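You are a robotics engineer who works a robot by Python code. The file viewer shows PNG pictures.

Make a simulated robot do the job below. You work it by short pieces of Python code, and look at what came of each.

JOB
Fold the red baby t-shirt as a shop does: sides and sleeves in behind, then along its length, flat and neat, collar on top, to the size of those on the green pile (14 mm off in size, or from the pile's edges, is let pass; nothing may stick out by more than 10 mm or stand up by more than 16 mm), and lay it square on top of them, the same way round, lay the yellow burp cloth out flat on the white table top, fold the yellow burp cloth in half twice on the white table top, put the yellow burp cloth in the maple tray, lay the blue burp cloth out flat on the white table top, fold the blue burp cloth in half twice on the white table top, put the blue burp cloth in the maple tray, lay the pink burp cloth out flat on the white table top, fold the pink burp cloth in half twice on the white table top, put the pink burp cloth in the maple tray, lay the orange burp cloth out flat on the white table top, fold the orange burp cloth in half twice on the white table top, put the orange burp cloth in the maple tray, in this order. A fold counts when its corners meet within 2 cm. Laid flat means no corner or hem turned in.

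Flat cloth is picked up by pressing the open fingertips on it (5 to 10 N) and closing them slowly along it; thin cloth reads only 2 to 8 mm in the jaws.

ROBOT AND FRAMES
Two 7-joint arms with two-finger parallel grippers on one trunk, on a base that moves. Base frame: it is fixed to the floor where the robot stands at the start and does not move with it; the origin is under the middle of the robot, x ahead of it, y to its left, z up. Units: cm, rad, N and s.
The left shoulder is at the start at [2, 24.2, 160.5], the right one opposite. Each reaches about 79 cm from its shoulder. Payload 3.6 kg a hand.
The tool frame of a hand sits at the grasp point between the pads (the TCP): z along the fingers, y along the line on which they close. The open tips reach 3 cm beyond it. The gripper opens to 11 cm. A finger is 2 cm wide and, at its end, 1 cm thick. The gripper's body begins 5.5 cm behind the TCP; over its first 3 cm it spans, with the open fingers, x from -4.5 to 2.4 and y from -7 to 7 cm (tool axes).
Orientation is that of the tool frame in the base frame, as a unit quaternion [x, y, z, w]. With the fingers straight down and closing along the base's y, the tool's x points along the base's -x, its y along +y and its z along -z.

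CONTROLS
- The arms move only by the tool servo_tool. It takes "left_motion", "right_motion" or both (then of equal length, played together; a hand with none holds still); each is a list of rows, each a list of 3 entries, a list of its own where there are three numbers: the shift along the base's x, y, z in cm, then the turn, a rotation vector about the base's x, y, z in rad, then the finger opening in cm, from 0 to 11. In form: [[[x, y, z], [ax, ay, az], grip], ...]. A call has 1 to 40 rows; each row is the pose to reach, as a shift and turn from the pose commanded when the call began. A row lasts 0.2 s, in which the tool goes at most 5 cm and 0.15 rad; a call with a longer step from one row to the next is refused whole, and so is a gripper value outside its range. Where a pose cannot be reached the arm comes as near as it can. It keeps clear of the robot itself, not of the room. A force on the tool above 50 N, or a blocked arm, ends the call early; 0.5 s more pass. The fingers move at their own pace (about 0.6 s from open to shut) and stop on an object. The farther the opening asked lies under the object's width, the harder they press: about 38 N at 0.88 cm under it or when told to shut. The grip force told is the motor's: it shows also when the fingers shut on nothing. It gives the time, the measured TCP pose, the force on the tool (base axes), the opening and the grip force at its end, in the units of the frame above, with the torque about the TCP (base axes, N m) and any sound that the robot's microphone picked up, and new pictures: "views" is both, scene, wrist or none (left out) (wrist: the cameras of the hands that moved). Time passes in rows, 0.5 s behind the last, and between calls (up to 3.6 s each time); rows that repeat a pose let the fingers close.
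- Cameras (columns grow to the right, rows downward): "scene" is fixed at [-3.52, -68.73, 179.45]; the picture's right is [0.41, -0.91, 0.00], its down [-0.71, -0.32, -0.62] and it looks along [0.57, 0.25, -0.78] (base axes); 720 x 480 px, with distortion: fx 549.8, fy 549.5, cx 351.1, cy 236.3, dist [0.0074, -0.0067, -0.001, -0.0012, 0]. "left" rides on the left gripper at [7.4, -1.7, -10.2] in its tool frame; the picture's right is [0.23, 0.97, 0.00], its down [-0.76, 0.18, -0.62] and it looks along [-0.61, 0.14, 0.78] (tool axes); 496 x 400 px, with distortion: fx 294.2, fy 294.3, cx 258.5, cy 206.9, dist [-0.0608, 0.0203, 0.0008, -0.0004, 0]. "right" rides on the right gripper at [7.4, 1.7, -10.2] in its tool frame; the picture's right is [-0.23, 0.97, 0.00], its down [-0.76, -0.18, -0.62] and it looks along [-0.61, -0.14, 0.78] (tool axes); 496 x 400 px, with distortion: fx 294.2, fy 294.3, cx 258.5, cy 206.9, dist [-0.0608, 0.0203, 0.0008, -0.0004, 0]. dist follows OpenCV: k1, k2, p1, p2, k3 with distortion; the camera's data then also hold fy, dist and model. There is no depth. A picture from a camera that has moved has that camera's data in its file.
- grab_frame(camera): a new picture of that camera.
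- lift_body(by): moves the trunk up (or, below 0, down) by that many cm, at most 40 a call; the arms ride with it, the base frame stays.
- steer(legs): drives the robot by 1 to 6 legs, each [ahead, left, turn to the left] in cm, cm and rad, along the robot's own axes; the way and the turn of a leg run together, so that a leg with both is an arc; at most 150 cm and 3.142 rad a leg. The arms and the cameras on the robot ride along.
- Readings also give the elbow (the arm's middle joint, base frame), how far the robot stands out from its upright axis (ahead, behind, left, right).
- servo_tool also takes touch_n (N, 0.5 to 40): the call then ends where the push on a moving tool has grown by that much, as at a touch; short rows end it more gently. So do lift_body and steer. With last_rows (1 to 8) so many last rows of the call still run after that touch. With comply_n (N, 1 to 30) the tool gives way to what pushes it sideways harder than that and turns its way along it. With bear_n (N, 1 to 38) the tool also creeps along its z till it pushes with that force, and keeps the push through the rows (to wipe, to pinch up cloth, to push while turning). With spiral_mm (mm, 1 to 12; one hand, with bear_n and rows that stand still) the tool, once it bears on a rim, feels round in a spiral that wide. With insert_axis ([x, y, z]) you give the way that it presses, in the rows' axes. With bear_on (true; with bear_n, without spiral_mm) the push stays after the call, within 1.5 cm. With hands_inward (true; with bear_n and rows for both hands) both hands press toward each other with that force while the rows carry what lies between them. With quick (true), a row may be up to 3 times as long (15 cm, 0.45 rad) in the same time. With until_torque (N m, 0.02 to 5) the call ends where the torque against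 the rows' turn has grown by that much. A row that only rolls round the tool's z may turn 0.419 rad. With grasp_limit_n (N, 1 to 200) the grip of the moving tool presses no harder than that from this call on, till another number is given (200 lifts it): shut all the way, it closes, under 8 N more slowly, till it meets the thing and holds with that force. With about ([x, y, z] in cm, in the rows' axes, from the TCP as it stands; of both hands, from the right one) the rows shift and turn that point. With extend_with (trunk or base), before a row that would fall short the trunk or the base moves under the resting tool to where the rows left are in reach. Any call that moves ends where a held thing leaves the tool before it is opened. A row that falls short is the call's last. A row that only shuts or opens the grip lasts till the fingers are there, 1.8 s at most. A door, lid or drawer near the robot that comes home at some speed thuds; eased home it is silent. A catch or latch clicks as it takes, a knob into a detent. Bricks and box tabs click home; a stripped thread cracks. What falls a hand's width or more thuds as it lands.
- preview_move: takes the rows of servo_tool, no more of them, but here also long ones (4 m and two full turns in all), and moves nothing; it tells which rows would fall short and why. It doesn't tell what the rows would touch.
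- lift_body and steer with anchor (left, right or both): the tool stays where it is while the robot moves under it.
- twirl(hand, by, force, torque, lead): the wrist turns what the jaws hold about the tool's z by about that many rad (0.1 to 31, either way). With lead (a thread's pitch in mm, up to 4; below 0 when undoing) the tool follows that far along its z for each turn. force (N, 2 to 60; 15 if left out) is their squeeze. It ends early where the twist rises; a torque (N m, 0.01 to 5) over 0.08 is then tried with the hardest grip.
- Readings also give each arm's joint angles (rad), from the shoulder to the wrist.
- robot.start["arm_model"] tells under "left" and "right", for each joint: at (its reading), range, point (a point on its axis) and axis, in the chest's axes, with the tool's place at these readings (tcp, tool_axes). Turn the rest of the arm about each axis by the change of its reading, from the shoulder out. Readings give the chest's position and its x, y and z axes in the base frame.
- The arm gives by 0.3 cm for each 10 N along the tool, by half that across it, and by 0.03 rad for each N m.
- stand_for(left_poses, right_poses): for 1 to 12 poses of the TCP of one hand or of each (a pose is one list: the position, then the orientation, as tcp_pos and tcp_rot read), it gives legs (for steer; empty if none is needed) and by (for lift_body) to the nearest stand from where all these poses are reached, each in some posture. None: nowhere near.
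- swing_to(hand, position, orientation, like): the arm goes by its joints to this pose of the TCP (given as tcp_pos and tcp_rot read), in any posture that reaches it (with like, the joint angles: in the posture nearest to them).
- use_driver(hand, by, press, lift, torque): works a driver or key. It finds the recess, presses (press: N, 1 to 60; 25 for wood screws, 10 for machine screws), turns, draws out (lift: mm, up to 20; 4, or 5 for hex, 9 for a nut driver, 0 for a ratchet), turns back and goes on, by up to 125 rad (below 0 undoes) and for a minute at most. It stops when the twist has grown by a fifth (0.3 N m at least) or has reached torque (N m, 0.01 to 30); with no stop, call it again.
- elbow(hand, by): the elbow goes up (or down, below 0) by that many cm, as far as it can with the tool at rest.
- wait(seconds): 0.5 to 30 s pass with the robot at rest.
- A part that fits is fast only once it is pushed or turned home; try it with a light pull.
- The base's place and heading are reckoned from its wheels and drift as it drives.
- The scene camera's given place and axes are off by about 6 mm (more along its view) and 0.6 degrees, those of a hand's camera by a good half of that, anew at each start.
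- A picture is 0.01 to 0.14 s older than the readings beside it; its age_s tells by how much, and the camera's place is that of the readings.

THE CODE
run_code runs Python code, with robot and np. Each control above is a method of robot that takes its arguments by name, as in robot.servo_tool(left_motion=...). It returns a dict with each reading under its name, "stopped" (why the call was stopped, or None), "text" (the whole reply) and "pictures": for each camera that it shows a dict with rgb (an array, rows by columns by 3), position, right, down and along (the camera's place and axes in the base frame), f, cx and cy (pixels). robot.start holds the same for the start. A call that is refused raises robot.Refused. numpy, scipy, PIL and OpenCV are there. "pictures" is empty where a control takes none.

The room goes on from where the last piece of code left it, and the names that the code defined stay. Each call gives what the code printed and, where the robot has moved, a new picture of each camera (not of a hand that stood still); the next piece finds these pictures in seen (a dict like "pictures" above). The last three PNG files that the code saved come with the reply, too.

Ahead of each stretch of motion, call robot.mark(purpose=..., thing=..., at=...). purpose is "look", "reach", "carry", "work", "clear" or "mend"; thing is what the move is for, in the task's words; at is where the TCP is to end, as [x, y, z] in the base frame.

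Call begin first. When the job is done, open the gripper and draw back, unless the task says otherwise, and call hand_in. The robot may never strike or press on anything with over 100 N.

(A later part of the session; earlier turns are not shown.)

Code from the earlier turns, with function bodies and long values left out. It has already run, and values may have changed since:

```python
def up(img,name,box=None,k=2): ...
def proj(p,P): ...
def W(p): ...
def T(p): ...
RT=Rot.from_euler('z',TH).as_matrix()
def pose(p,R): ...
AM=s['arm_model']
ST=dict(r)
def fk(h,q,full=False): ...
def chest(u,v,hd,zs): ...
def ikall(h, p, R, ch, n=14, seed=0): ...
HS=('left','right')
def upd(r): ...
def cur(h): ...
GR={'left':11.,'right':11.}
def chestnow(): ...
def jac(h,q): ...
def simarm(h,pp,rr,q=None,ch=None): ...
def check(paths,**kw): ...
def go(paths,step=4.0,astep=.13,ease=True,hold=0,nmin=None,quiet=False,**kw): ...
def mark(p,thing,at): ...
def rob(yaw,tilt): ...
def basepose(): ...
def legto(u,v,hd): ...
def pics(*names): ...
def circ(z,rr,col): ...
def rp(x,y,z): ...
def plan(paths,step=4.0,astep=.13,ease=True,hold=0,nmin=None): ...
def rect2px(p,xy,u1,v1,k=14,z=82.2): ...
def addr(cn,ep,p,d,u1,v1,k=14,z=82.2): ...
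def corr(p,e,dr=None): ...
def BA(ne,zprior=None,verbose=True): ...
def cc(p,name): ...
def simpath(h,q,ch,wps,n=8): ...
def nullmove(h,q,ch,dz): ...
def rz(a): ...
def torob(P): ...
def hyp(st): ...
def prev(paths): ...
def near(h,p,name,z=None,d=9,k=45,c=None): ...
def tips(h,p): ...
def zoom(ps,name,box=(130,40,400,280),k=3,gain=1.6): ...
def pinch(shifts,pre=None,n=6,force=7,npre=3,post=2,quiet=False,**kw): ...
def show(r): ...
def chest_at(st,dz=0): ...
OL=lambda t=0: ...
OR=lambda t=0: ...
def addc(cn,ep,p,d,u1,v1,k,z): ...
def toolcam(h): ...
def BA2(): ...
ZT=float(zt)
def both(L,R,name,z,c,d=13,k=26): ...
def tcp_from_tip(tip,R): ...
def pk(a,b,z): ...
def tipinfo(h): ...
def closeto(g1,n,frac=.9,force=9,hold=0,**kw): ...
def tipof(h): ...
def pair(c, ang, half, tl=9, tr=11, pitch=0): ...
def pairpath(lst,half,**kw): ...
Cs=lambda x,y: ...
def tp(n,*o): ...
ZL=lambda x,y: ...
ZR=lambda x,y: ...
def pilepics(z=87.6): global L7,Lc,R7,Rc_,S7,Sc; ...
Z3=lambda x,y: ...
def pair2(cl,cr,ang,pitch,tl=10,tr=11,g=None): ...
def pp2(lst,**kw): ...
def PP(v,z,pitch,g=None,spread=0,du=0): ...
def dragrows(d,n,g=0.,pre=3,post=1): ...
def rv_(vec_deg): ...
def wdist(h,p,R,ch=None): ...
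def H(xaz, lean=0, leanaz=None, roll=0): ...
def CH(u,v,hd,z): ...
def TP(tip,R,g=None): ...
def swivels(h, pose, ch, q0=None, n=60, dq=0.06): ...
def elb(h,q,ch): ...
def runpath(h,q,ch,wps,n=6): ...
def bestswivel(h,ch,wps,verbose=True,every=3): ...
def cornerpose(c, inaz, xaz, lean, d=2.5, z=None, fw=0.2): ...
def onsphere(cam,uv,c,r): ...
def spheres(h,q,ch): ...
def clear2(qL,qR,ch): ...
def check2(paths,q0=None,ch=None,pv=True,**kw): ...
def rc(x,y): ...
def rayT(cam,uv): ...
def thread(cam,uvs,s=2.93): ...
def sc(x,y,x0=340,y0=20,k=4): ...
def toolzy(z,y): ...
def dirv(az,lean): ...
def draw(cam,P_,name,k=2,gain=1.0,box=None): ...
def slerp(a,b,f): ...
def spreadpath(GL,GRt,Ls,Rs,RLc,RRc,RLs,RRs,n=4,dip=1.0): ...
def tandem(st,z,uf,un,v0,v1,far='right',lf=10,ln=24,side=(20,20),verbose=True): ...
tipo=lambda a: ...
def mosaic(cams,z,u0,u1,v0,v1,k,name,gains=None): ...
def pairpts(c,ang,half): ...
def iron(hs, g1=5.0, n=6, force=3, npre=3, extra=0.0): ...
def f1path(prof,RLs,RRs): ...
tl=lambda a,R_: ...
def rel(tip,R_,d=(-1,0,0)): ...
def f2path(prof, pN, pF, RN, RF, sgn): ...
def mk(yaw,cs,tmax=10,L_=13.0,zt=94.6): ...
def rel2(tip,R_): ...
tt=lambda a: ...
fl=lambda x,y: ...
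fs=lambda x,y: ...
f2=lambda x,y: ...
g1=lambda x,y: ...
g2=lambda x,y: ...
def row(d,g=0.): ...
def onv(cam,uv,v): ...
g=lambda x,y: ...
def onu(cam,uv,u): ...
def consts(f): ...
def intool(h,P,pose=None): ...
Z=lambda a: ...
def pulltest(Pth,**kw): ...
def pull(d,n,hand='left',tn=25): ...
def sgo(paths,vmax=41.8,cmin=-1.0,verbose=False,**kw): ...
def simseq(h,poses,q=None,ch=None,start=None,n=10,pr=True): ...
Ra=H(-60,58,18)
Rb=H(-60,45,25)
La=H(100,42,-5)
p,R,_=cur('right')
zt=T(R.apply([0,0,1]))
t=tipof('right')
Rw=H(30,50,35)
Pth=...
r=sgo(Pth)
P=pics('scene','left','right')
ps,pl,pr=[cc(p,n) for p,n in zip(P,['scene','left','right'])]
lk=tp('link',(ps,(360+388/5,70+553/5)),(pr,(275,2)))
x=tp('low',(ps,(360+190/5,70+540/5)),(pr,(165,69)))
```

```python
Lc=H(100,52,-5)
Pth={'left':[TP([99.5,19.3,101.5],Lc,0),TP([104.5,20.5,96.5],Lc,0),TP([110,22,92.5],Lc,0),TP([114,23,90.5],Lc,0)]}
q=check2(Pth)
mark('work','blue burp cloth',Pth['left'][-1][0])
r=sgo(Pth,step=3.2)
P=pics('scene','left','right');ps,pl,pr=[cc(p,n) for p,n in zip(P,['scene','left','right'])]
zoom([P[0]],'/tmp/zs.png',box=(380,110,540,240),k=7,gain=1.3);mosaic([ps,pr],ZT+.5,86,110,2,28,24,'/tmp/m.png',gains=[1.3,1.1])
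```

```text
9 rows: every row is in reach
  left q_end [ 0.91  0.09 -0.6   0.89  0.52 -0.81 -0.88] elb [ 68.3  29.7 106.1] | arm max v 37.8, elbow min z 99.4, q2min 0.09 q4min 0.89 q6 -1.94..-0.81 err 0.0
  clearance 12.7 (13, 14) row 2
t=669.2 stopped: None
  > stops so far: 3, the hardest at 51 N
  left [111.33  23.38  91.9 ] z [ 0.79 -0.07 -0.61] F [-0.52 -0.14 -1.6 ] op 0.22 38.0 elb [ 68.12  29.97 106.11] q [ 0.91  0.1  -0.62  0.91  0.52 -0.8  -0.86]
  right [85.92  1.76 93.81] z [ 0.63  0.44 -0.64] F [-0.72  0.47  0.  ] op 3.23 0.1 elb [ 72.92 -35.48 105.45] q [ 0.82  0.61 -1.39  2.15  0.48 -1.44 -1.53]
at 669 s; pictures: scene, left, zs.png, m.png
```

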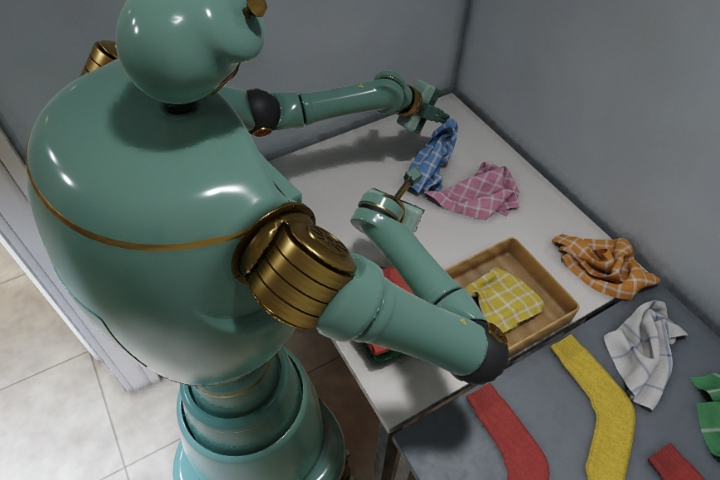

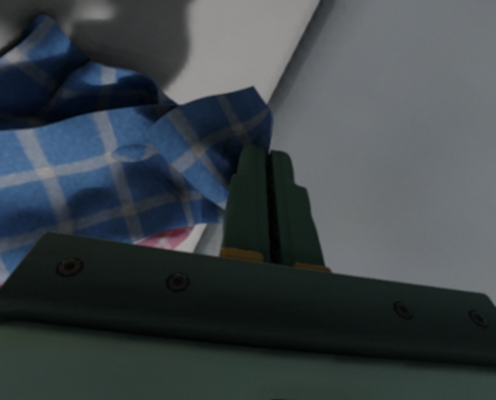

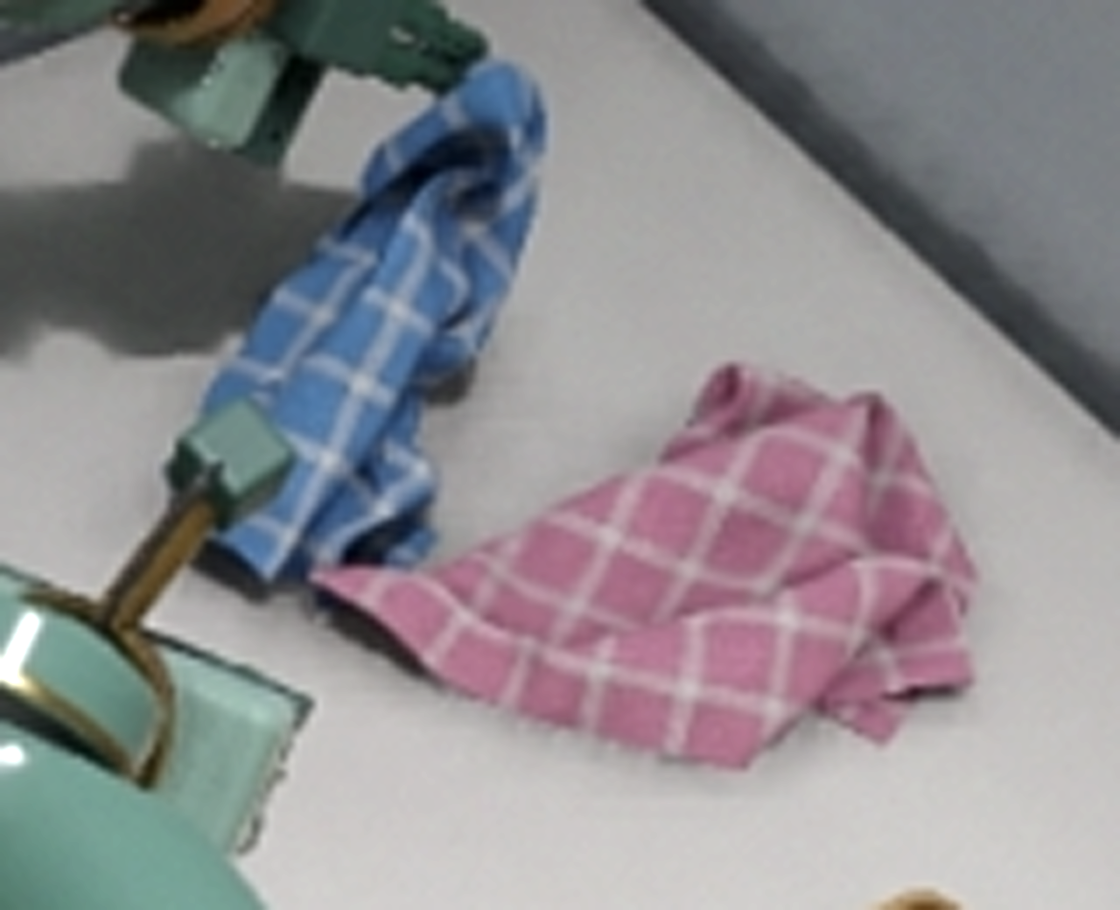

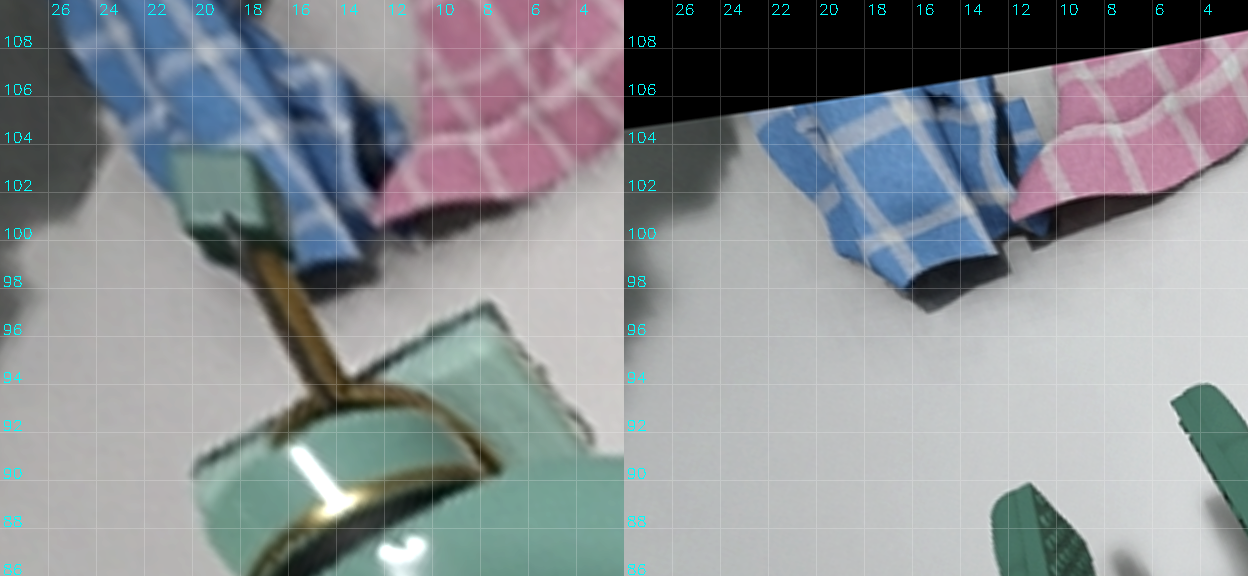

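```python
zoom([P[2]],'/tmp/zr.png',box=(150,0,330,75),k=7,gain=1.15)
zoom([P[1]],'/tmp/zl.png',box=(0,0,300,300),k=3,gain=2.0)
o,Rc=chestnow();print([ (o+Rc@np.array(AM[h]['point'][1])).round(1) for h in HS])
```

```text
[array([ 44.4,  24.5, 125.6]), array([ 52.2, -23.2, 125.6])]
at 669 s; pictures: zr.png, zl.png
```

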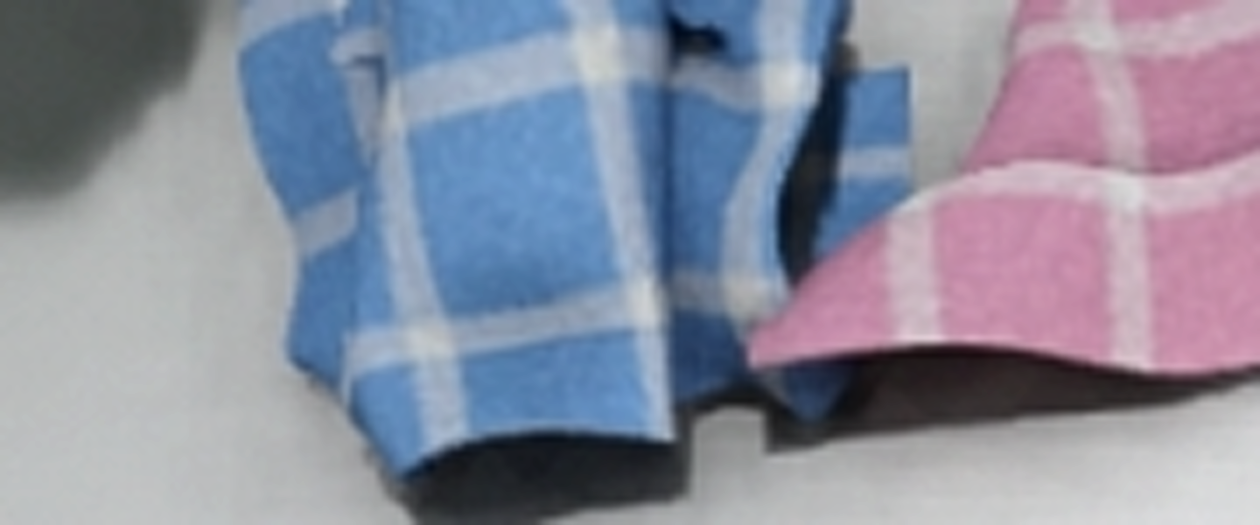

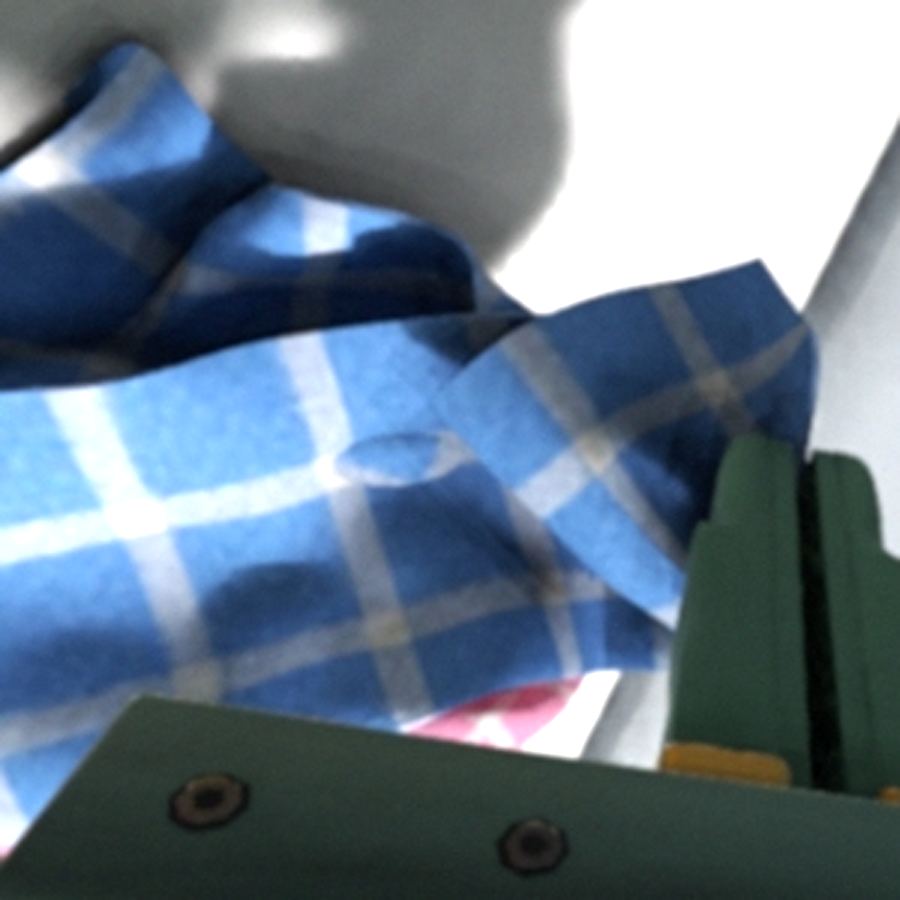

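```python
RX=H(35,38)
def lowtip(pt,R,z):
    # tip pose such that the lowest fingertip edge lies at pt, height z
    M=RT.T@R.as_matrix();x=M[:,0];sg=-1 if x[2]>0 else 1
    return np.r_[pt[:2],z]-sg*x*1.0
tX=lowtip([100.3,19.0],RX,ZT+.15);print(tX)
Pth={'right':[TP([95,11,88],slerp(Rw,RX,.6),1.5),TP(tX+[-1.2,-.9,3.2],RX,0)]}
q=check2(Pth);simseq('right',[TP(tX,RX),TP(tX+[-4,.7,0],RX),TP(tX+[-11,-6,0],RX)],q=q['right'])
mark('reach','blue burp cloth',tcp_from_tip(tX,RX))
r=sgo(Pth)
P=pics('scene','left','right');ps,pl,pr2=[cc(p,n) for p,n in zip(P,['scene','left','right'])]
mosaic([pr,pr2],ZT+.3,94,110,10,26,40,'/tmp/m.png',gains=[1.1,1.3]);up(P[2]['rgb'],'/tmp/r.png')
```

```text
[100.95  19.45  80.7 ]
8 rows: every row is in reach
  right q_end [ 1.07 -0.04 -1.46  1.    0.77 -1.01 -2.02] elb [ 77.2 -14.8 108.6] | arm max v 21.5, elbow min z 105.6, q2min -0.04 q4min 1.00 q6 -1.42..-1.01 err 0.0
  clearance 1.5 (12, 24) row 7
   r [99.4 18.4 83.1] q [ 1.06 -0.16 -1.49  0.72  0.77 -0.82 -2.15] elb [ 76. -11. 109.] maxv 22.4 marg 0.24 q4min 0.72 err 0.0
   r [95.4 19.1 83.1] q [ 1.01 -0.11 -1.49  0.94  0.67 -0.97 -1.96] elb [ 75. -13. 107.] maxv 23.1 marg 0.25 q4min 0.75 err 0.0
   r [88.4 12.4 83.1] q [ 0.88  0.18 -1.5   1.5   0.58 -1.25 -1.72] elb [ 75. -22. 104.] maxv 22.5 marg 0.33 q4min 1.01 err 0.0
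t=671.2 stopped: None
  > stops so far: 3, the hardest at 51 N
  left [111.35  23.34  91.92] z [ 0.79 -0.07 -0.61] F [0.08 0.06 0.1 ] op 0.22 38.0 elb [ 68.12  29.97 106.11] q [ 0.91  0.1  -0.62  0.91  0.52 -0.8  -0.86]
  right [98.47 17.11 86.47] z [ 0.51  0.35 -0.79] F [ 0.24 -0.32 -0.3 ] op 0.02 29.2 elb [ 77.64 -15.25 108.51] q [ 1.08 -0.03 -1.46  1.02  0.78 -1.02 -2.03]
at 671 s; pictures: scene, right, m.png, r.png
```

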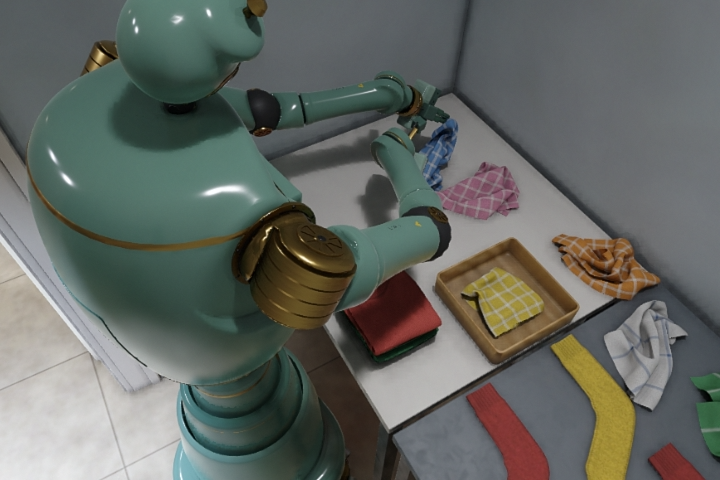

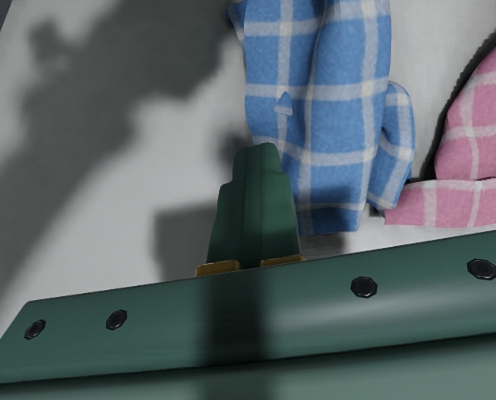

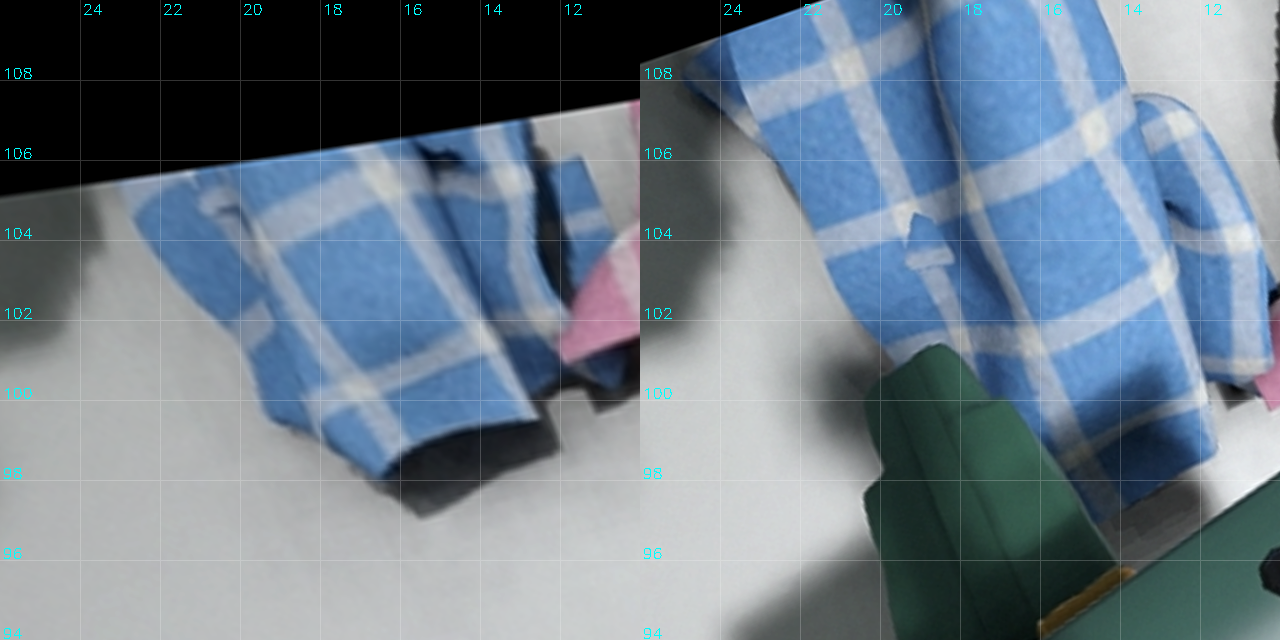

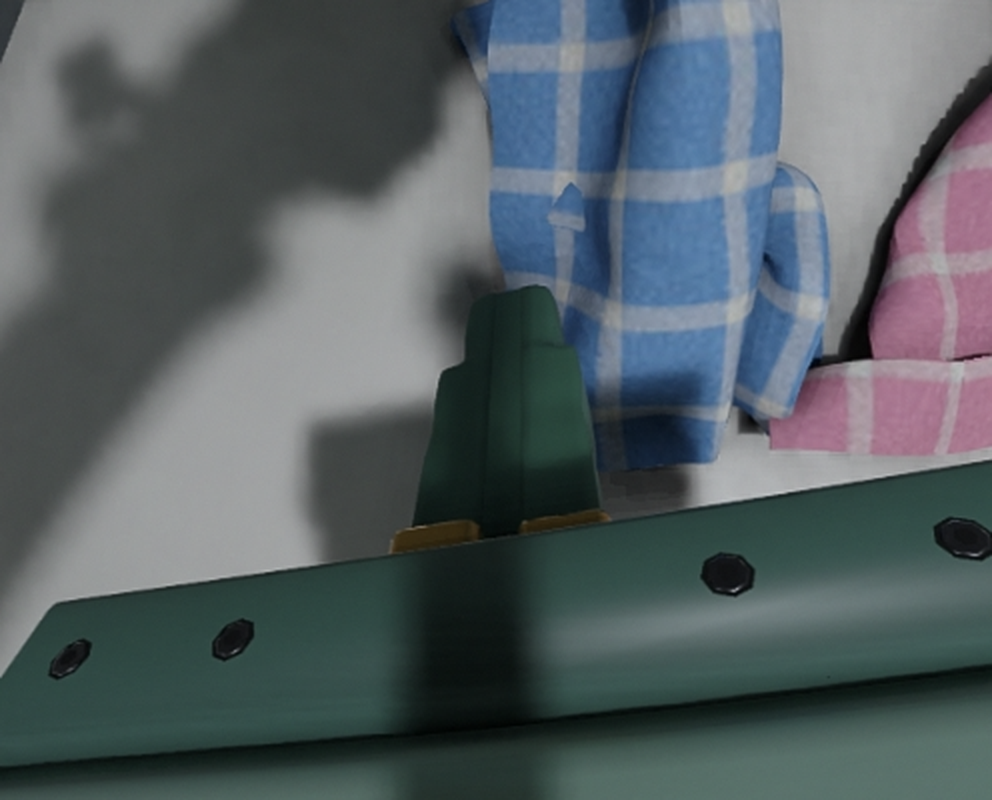

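```python
zoom([P[2]],'/tmp/zr.png',box=(215,0,425,240),k=5,gain=1.25)
```

```text
at 671 s; pictures: zr.png
```

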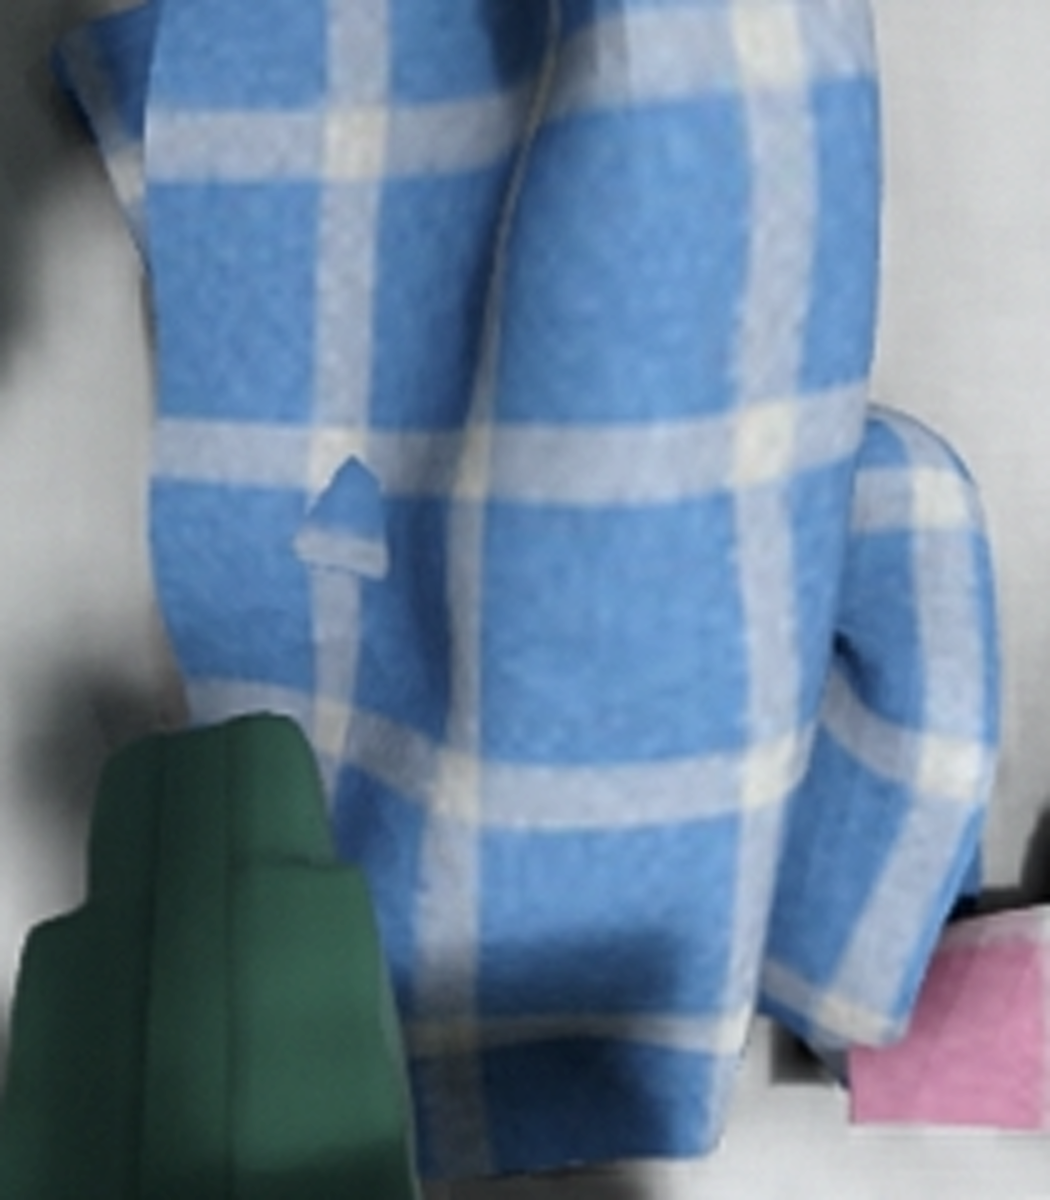

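```python
def press_pinch(h,tip,R,g,force=7,n=6,shift=(0,0,0),pre=None):
    # go to 0.7 cm above, sink straight down to the touch, then close at that height
    w=(pre or [])+[TP(np.array(tip)+[0,0,.7],R,g)]
    sgo({h:w},quiet=True,nmin=3)
    rows=[row([0,0,-.16*(i+1)],g) for i in range(9)]
    r=upd(robot.servo_tool(**{h+'_motion':rows},touch_n=force*.7,views='none'));print('touch',r['stopped'],T(r[h+'_force']).round(1),tipof(h).round(2))
    rows=[row(np.array(shift,float)*min(1,(i+1)/n*g/(g-.5)),g*(1-(i+1)/n)) for i in range(n)];rows+=[rows[-1]]*2
    r=upd(robot.servo_tool(**{h+'_motion':rows},views='none'));GR[h]=0.;show(r);return r
tX=lowtip([100.9,17.9],RX,ZT+.15);print(tX)
mark('reach','blue burp cloth',tcp_from_tip(tX,RX))
r=press_pinch('right',tX,RX,2.8,force=7,pre=[TP(tX+[-.4,-.2,2.2],RX,2.8)])
P=pics('right');zoom(P,'/tmp/zr.png',box=(130,0,440,280),k=3,gain=1.3)
```

```text
[101.55  18.35  80.7 ]
touch stopped in row 7 (right hand): the force on the tool changed by as much as was asked; the commanded pose now lies on the row's line, as far along as the tool got [-0.4  0.3  1.6] [101.65  18.7   80.87]
t=681.8 stopped: None
  > stops so far: 3, the hardest at 51 N
  left [111.33  23.35  91.93] z [ 0.79 -0.07 -0.61] F [ 0.08 -0.44  0.6 ] op 0.22 38.3 elb [ 68.12  29.97 106.11] q [ 0.91  0.1  -0.62  0.91  0.52 -0.8  -0.86]
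  right [100.12  17.66  83.23] z [ 0.5   0.35 -0.79] F [0.08 0.56 1.9 ] op 0.18 38.0 elb [ 76.18 -12.01 108.26] q [ 1.06 -0.14 -1.48  0.73  0.79 -0.82 -2.17]
at 682 s; pictures: scene, right, zr.png
```

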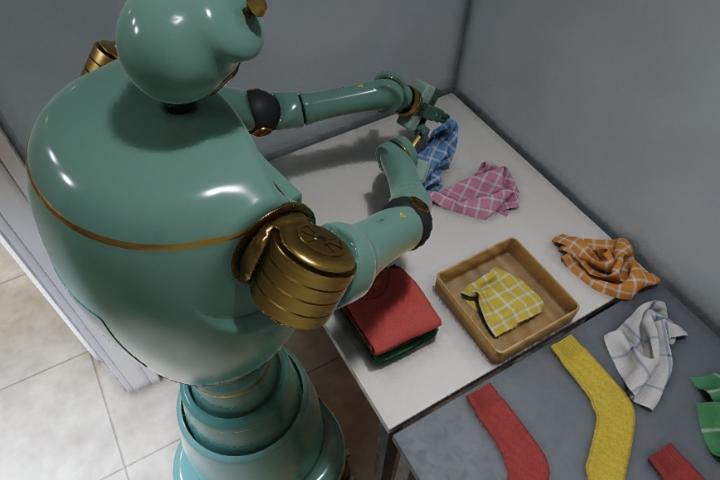

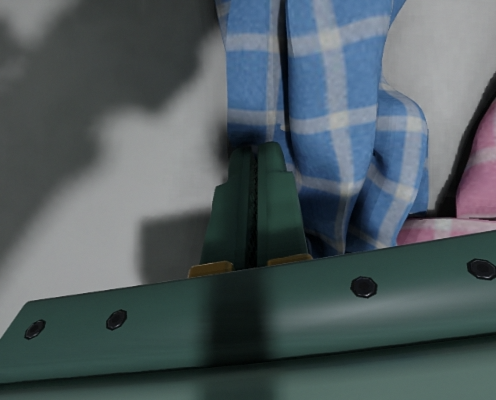

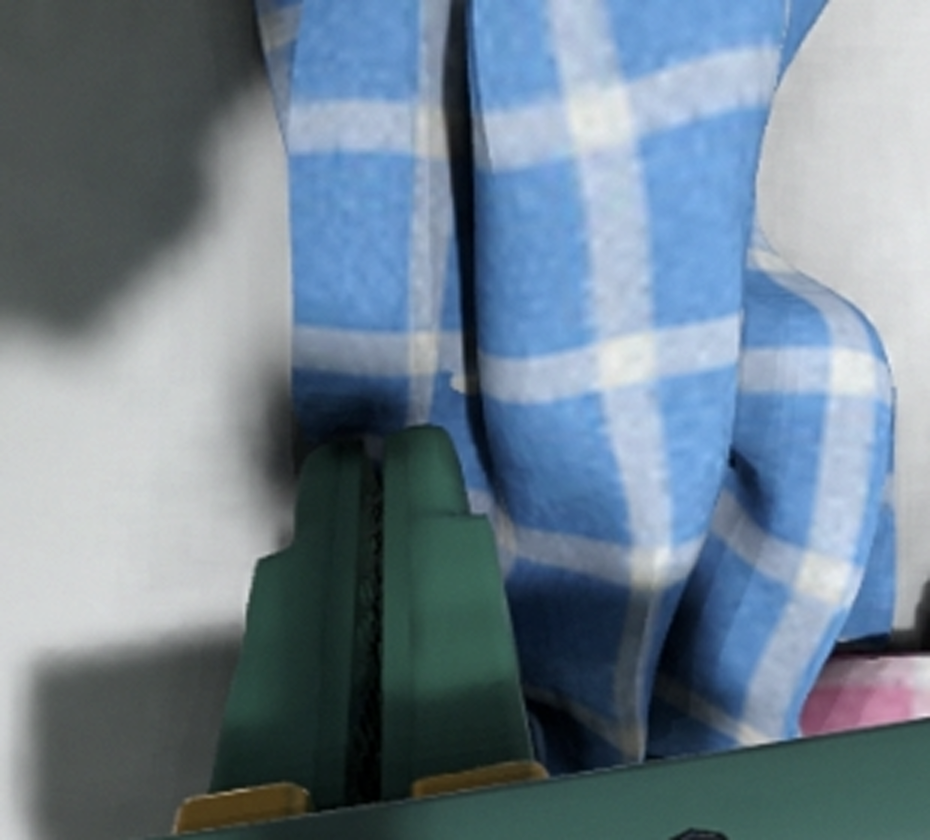

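```python
GL=tipof('left');GRt=tipof('right');RLc=cur('left')[1];RRc=cur('right')[1]
Ls=np.array([103,30,106.]);Rs=np.array([103,12,106.]);RLs=H(90,42,0);RRs=H(75,40,5)
Pth={'left':[TP(GL+[-.5,.6,3],RLc,0),TP([110,26.5,98],slerp(RLc,RLs,.4),0),TP([106,29,103.5],slerp(RLc,RLs,.8),0),TP(Ls,RLs,0)],
     'right':[TP(GRt+[-.3,-.6,3.5],RRc,0),TP([101.5,14.5,92],slerp(RRc,RRs,.35),0),TP([102.3,12.6,100.5],slerp(RRc,RRs,.75),0),TP(Rs,RRs,0)]}
for a,b in zip(Pth['left'],Pth['right']): print(np.linalg.norm(a[0]+3*T(a[1].apply([0,0,1]))-b[0]-3*T(b[1].apply([0,0,1]))).round(1),end=' ')
q=check2(Pth)
```

```text
15.8 15.9 17.1 18.0 10 rows: every row is in reach
  left q_end [ 0.89  0.38 -0.46  1.68  1.05 -1.85 -0.64] elb [ 65.3  38.4 106.9] | arm max v 44.4, elbow min z 105.6, q2min 0.12 q4min 0.96 q6 -1.85..-0.85 err 0.0
  right q_end [ 1.52  0.07 -1.46  1.38  1.29 -1.8  -2.43] elb [ 82.8 -17.5 121.4] | arm max v 21.5, elbow min z 108.8, q2min -0.11 q4min 0.82 q6 -1.80..-0.88 err 0.0
  clearance 1.4 (13, 24) row 0
at 682 s; pictures: scene
```

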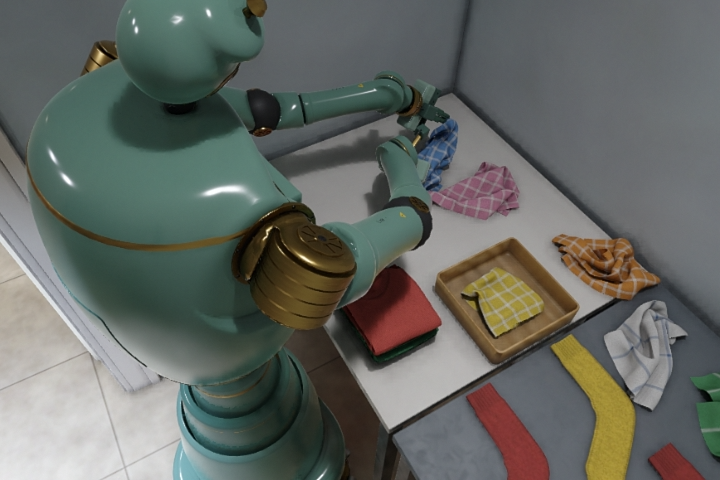

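```python
Ls=np.array([103,26,106.]);Rs=np.array([103,8,106.]);RLs=H(100,42,18);RRs=H(75,40,5)
Pth={'left':[TP(GL+[-.5,.3,3],RLc,0),TP([110,24.5,98],slerp(RLc,RLs,.4),0),TP([106,25.5,103.5],slerp(RLc,RLs,.8),0),TP(Ls,RLs,0)],
     'right':[TP(GRt+[-.3,-.8,3.5],RRc,0),TP([101.5,12.8,92],slerp(RRc,RRs,.35),0),TP([102.3,9.4,100.5],slerp(RRc,RRs,.75),0),TP(Rs,RRs,0)]}
q=check2(Pth)
prof=[(100,102),(93,97),(86,90.5),(80,85),(76.5,82.2),(75.5,81.2)]
for az in(10,25):
  print(az);simseq('left',[TP([u_,26+min(1,i/3)*4,z_],H(100,42-i*2.5,az)) for i,(u_,z_) in enumerate(prof)],q=q['left'])
simseq('right',[TP([u_,8+min(1,i/3)*4,z_],H(85,40-i*2.5,0)) for i,(u_,z_) in enumerate(prof)],q=q['right']);
```

```text
10 rows: every row is in reach
  left q_end [ 0.86  0.1  -0.43  1.66  0.73 -2.1  -0.45] elb [ 67.4  30.1 105.1] | arm max v 37.7, elbow min z 105.1, q2min 0.10 q4min 0.96 q6 -2.10..-0.85 err 0.0
  right q_end [ 1.52  0.2  -1.47  1.53  1.31 -1.81 -2.41] elb [ 83.2 -21.6 121.5] | arm max v 21.5, elbow min z 108.8, q2min -0.10 q4min 0.82 q6 -1.81..-0.88 err 0.0
  clearance 1.4 (13, 24) row 0
10
   l [ 98.   25.7 104.2] q [ 0.7   0.17 -0.41  1.8   0.76 -1.99 -0.47] elb [ 63.  32. 102.] maxv 37.9 marg 0.50 q4min 1.67 err 0.0
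   l [91.1 27.  99.3] q [ 0.46  0.27 -0.38  2.03  0.77 -2.   -0.44] elb [57. 34. 98.] maxv 39.8 marg 0.49 q4min 1.83 err 0.0
   l [84.2 28.4 92.9] q [ 0.2   0.4  -0.38  2.16  0.69 -1.82 -0.46] elb [48. 37. 97.] maxv 42.6 marg 0.36 q4min 2.04 err 0.0
   l [78.3 29.7 87.5] q [-0.02  0.52 -0.38  2.2   0.59 -1.61 -0.48] elb [41. 39. 98.] maxv 44.9 marg 0.32 q4min 2.16 err 0.0
   l [74.9 29.7 84.7] q [-0.13  0.56 -0.38  2.2   0.54 -1.53 -0.48] elb [39. 39. 99.] maxv 45.5 marg 0.31 q4min 2.20 err 0.0
   l [74.  29.7 83.8] q [-0.14  0.57 -0.38  2.19  0.57 -1.55 -0.48] elb [38. 40. 99.] maxv 45.5 marg 0.31 q4min 2.19 err 0.0
25
   l [ 98.2  25.2 104.2] q [ 0.75  0.12 -0.49  1.74  0.65 -2.13 -0.4 ] elb [ 65.  30. 103.] maxv 36.2 marg 0.50 q4min 1.67 err 0.0
   l [91.3 26.5 99.3] q [ 0.51  0.21 -0.47  1.98  0.67 -2.16 -0.37] elb [58. 32. 99.] maxv 38.0 marg 0.53 q4min 1.77 err 0.0
   l [84.4 27.9 92.9] q [ 0.27  0.36 -0.49  2.12  0.61 -2.02 -0.35] elb [50. 35. 97.] maxv 41.3 marg 0.39 q4min 1.99 err 0.0
   l [78.5 29.3 87.5] q [ 0.07  0.51 -0.51  2.17  0.52 -1.82 -0.33] elb [44. 39. 98.] maxv 44.6 marg 0.34 q4min 2.13 err 0.0
   l [75.1 29.3 84.7] q [-0.03  0.56 -0.53  2.19  0.48 -1.73 -0.31] elb [41. 40. 98.] maxv 45.5 marg 0.33 q4min 2.18 err 0.0
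   l [74.2 29.4 83.8] q [-0.05  0.57 -0.52  2.18  0.51 -1.73 -0.31] elb [41. 40. 98.] maxv 45.7 marg 0.33 q4min 2.18 err 0.0
   r [ 98.1   8.  104.3] q [ 1.48  0.18 -1.57  1.58  1.3  -1.88 -2.44] elb [ 83. -21. 120.] maxv 18.4 marg 0.57 q4min 1.53 err 0.0
   r [91.2  9.3 99.4] q [ 1.4   0.13 -1.65  1.7   1.31 -1.99 -2.2 ] elb [ 82. -19. 117.] maxv 19.8 marg 0.53 q4min 1.60 err 0.0
   r [84.3 10.7 93. ] q [ 1.28  0.04 -1.76  1.73  1.26 -2.04 -2.02] elb [ 80. -17. 113.] maxv 21.1 marg 0.44 q4min 1.71 err 0.0
   r [78.4 12.  87.5] q [ 1.15 -0.05 -1.85  1.68  1.2  -2.04 -1.92] elb [ 78. -15. 110.] maxv 22.4 marg 0.35 q4min 1.68 err 0.0
   r [75.  12.  84.8] q [ 1.08 -0.08 -1.89  1.66  1.17 -2.02 -1.88] elb [ 76. -14. 108.] maxv 22.4 marg 0.33 q4min 1.66 err 0.0
   r [74.1 12.  83.9] q [ 1.06 -0.08 -1.89  1.65  1.17 -1.99 -1.9 ] elb [ 76. -14. 107.] maxv 22.4 marg 0.32 q4min 1.65 err 0.0
at 682 s; pictures: scene
```

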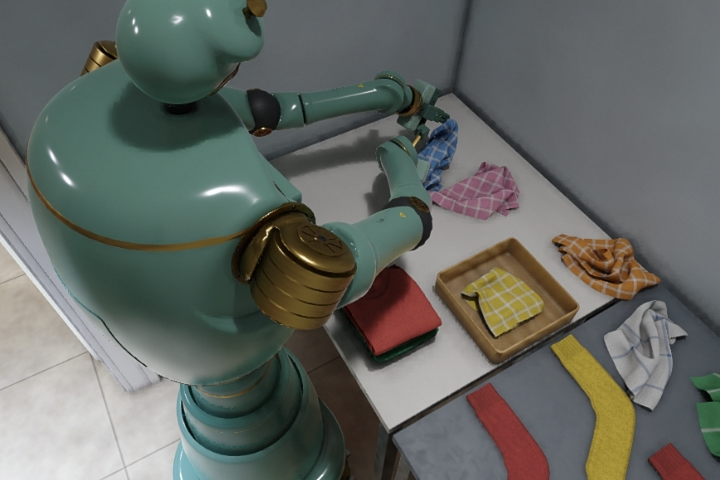

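```python
mark('work','blue burp cloth',Pth['right'][-1][0])
r=sgo(Pth,step=3.2)
P=pics('scene','left','right');ps,pl,pr=[cc(p,n) for p,n in zip(P,['scene','left','right'])]
zoom([P[0]],'/tmp/zs.png',box=(370,70,550,240),k=6,gain=1.3);zoom(P[1:],'/tmp/z.png',box=(0,0,496,300),k=2,gain=1.6)
```

```text
t=684.4 stopped: None
  > stops so far: 3, the hardest at 51 N
  left [101.25  25.19 108.37] z [ 0.64  0.21 -0.74] F [ 0.11  0.7  -0.8 ] op 0.22 37.9 elb [ 67.41  29.9  105.  ] q [ 0.86  0.09 -0.42  1.66  0.72 -2.1  -0.45]
  right [100.89   8.03 108.22] z [ 0.64  0.06 -0.77] F [-0.5  0.  -0.9] op 0.18 38.2 elb [ 83.39 -21.59 121.47] q [ 1.52  0.2  -1.47  1.53  1.31 -1.82 -2.4 ]
at 686 s; pictures: scene, right, left, zs.png, z.png
```

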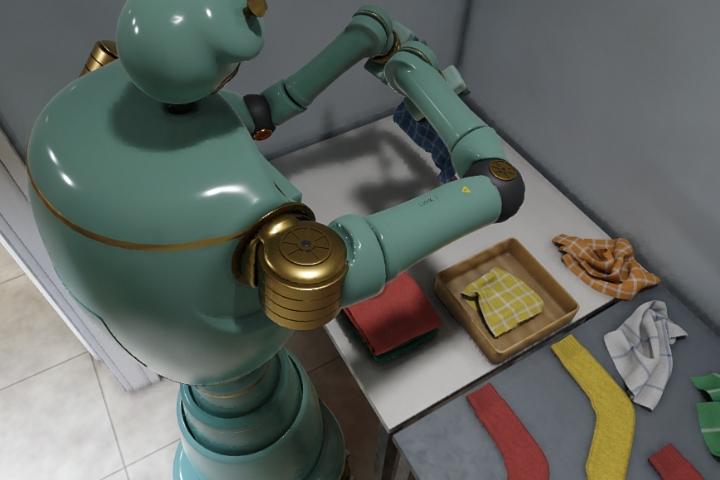

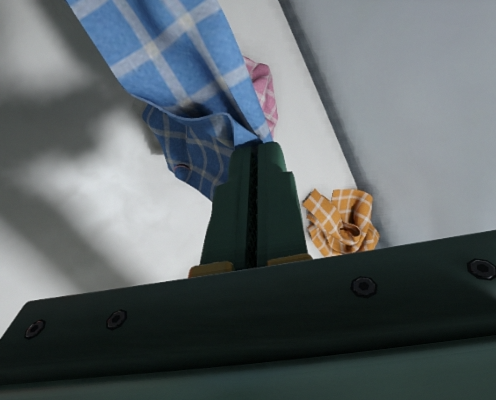

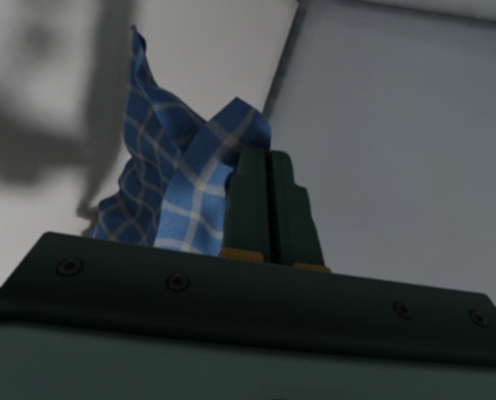

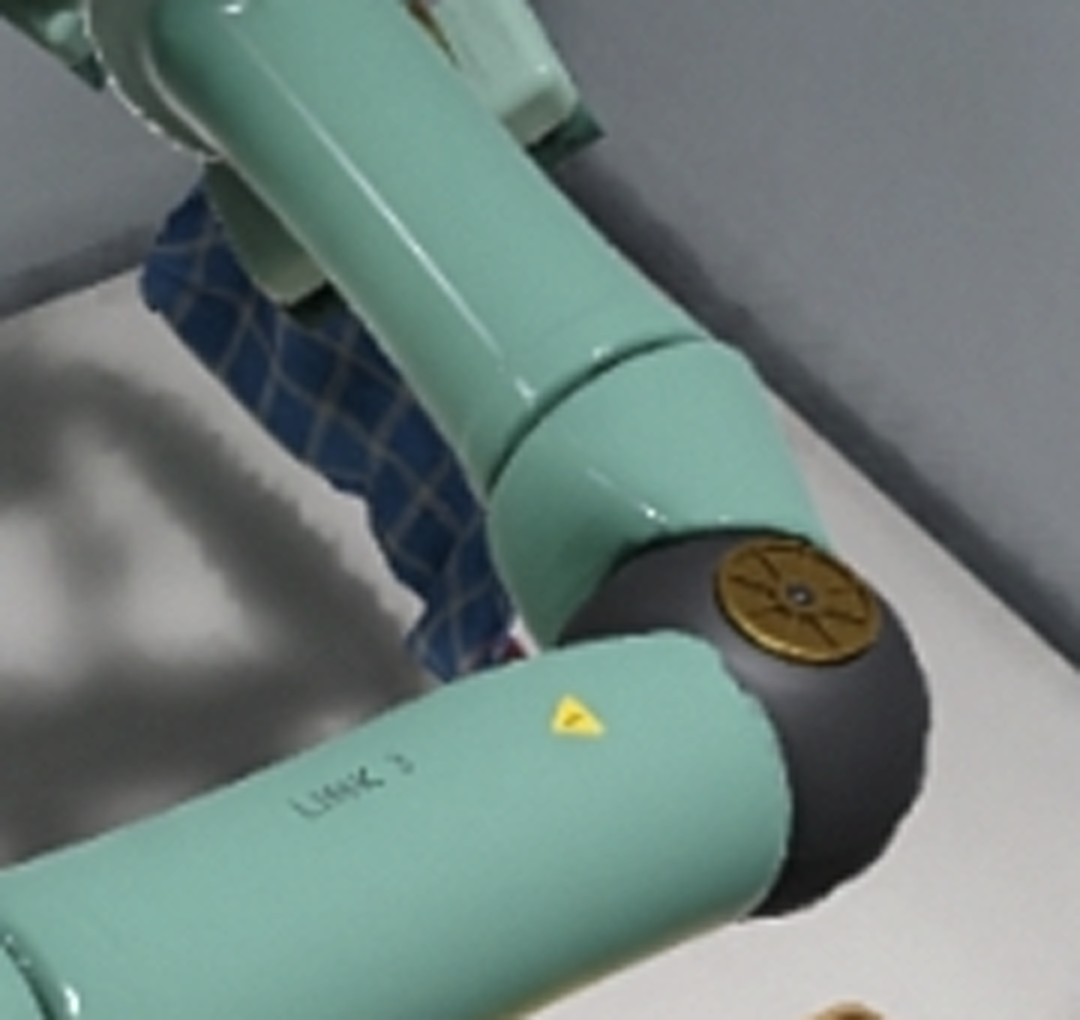

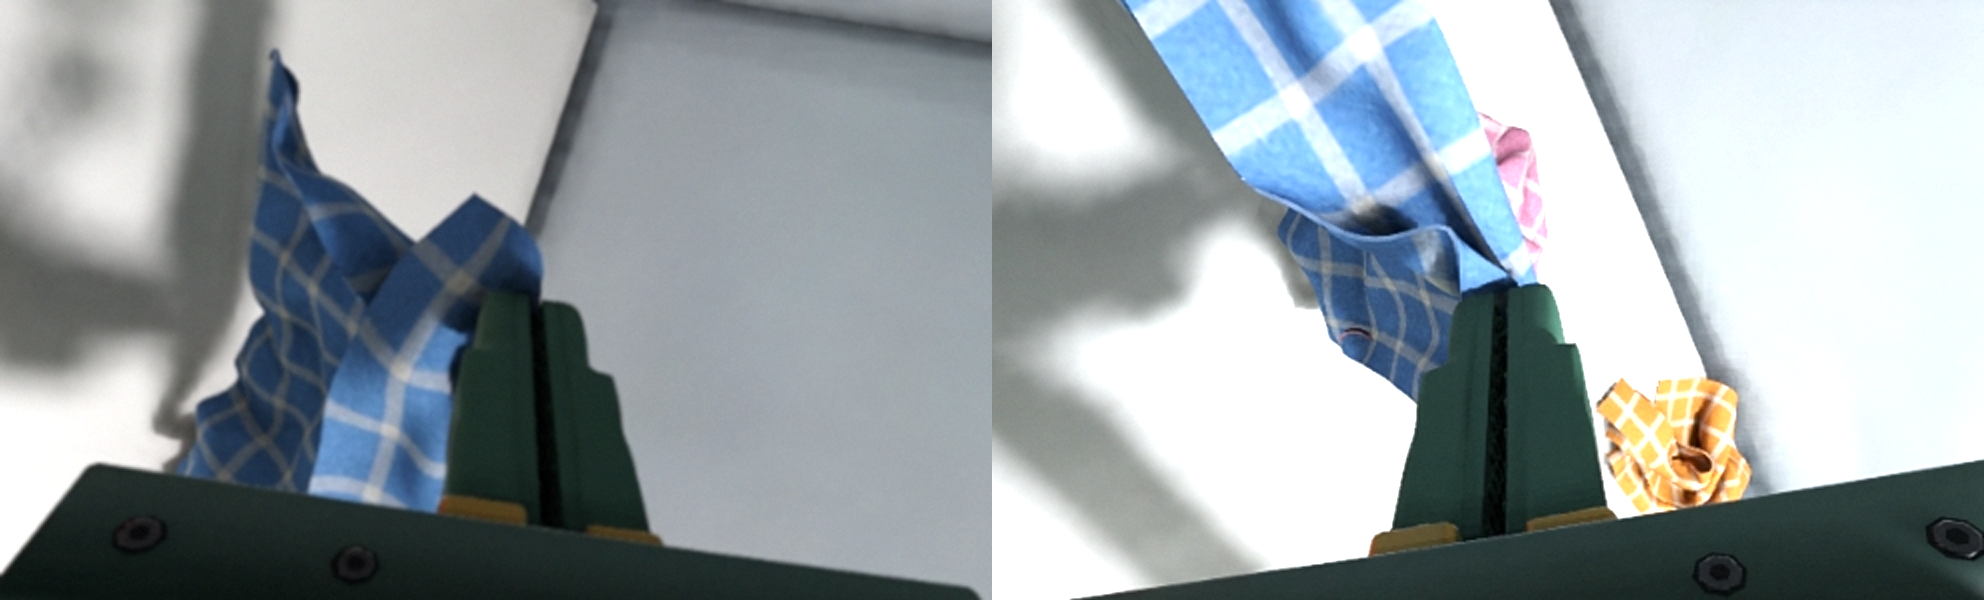

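```python
B_=tp('B',(ps,(370+145/6,70+303/6)),(pl,(135,25)))
print(proj(ps,W([[103,31,83],[103,3.5,80],[103,26,106],[103,8,106]])))
print(np.linalg.norm(B_-tipof('left')))
zoom([P[1]],'/tmp/zl.png',box=(70,10,290,260),k=4,gain=2.4);zoom([P[2]],'/tmp/zr.png',box=(110,40,300,220),k=6,gain=1.7)
ch=chestnow()
for q in swivels('left',cur('left'),ch,ST['left_joint angles'])[::1]:
    e=ch[0]+ch[1]@fk('left',q,True)[2][3]
    if e[2]<106: print(q.round(2),e.round(1))
```

```text
B [102.98  30.11  89.01] [0.12, 0.12]
[[391.25 136.46]
 [453.17 213.25]
 [409.92  70.59]
 [459.13 116.03]]
17.670091382954677
[ 0.89  0.14 -0.49  1.65  0.78 -2.1  -0.39] [ 67.7  31.3 105.8]
[ 0.87  0.08 -0.43  1.65  0.72 -2.1  -0.45] [ 67.5  29.8 105.2]
[ 0.84  0.03 -0.37  1.65  0.66 -2.1  -0.52] [ 67.4  28.2 104.7]
[ 0.83 -0.02 -0.31  1.65  0.6  -2.09 -0.58] [ 67.2  26.7 104.3]
[ 0.81 -0.07 -0.26  1.65  0.53 -2.08 -0.65] [ 67.1  25.2 104.1]
[ 0.8  -0.12 -0.21  1.65  0.47 -2.06 -0.71] [ 67.   23.7 104. ]
[ 0.79 -0.18 -0.16  1.65  0.4  -2.04 -0.78] [ 66.9  22.2 103.9]
[ 0.78 -0.23 -0.11  1.65  0.34 -2.01 -0.85] [ 66.8  20.8 104. ]
[ 0.78 -0.28 -0.06  1.65  0.27 -1.99 -0.91] [ 66.7  19.3 104.2]
at 686 s; pictures: zl.png, zr.png
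```

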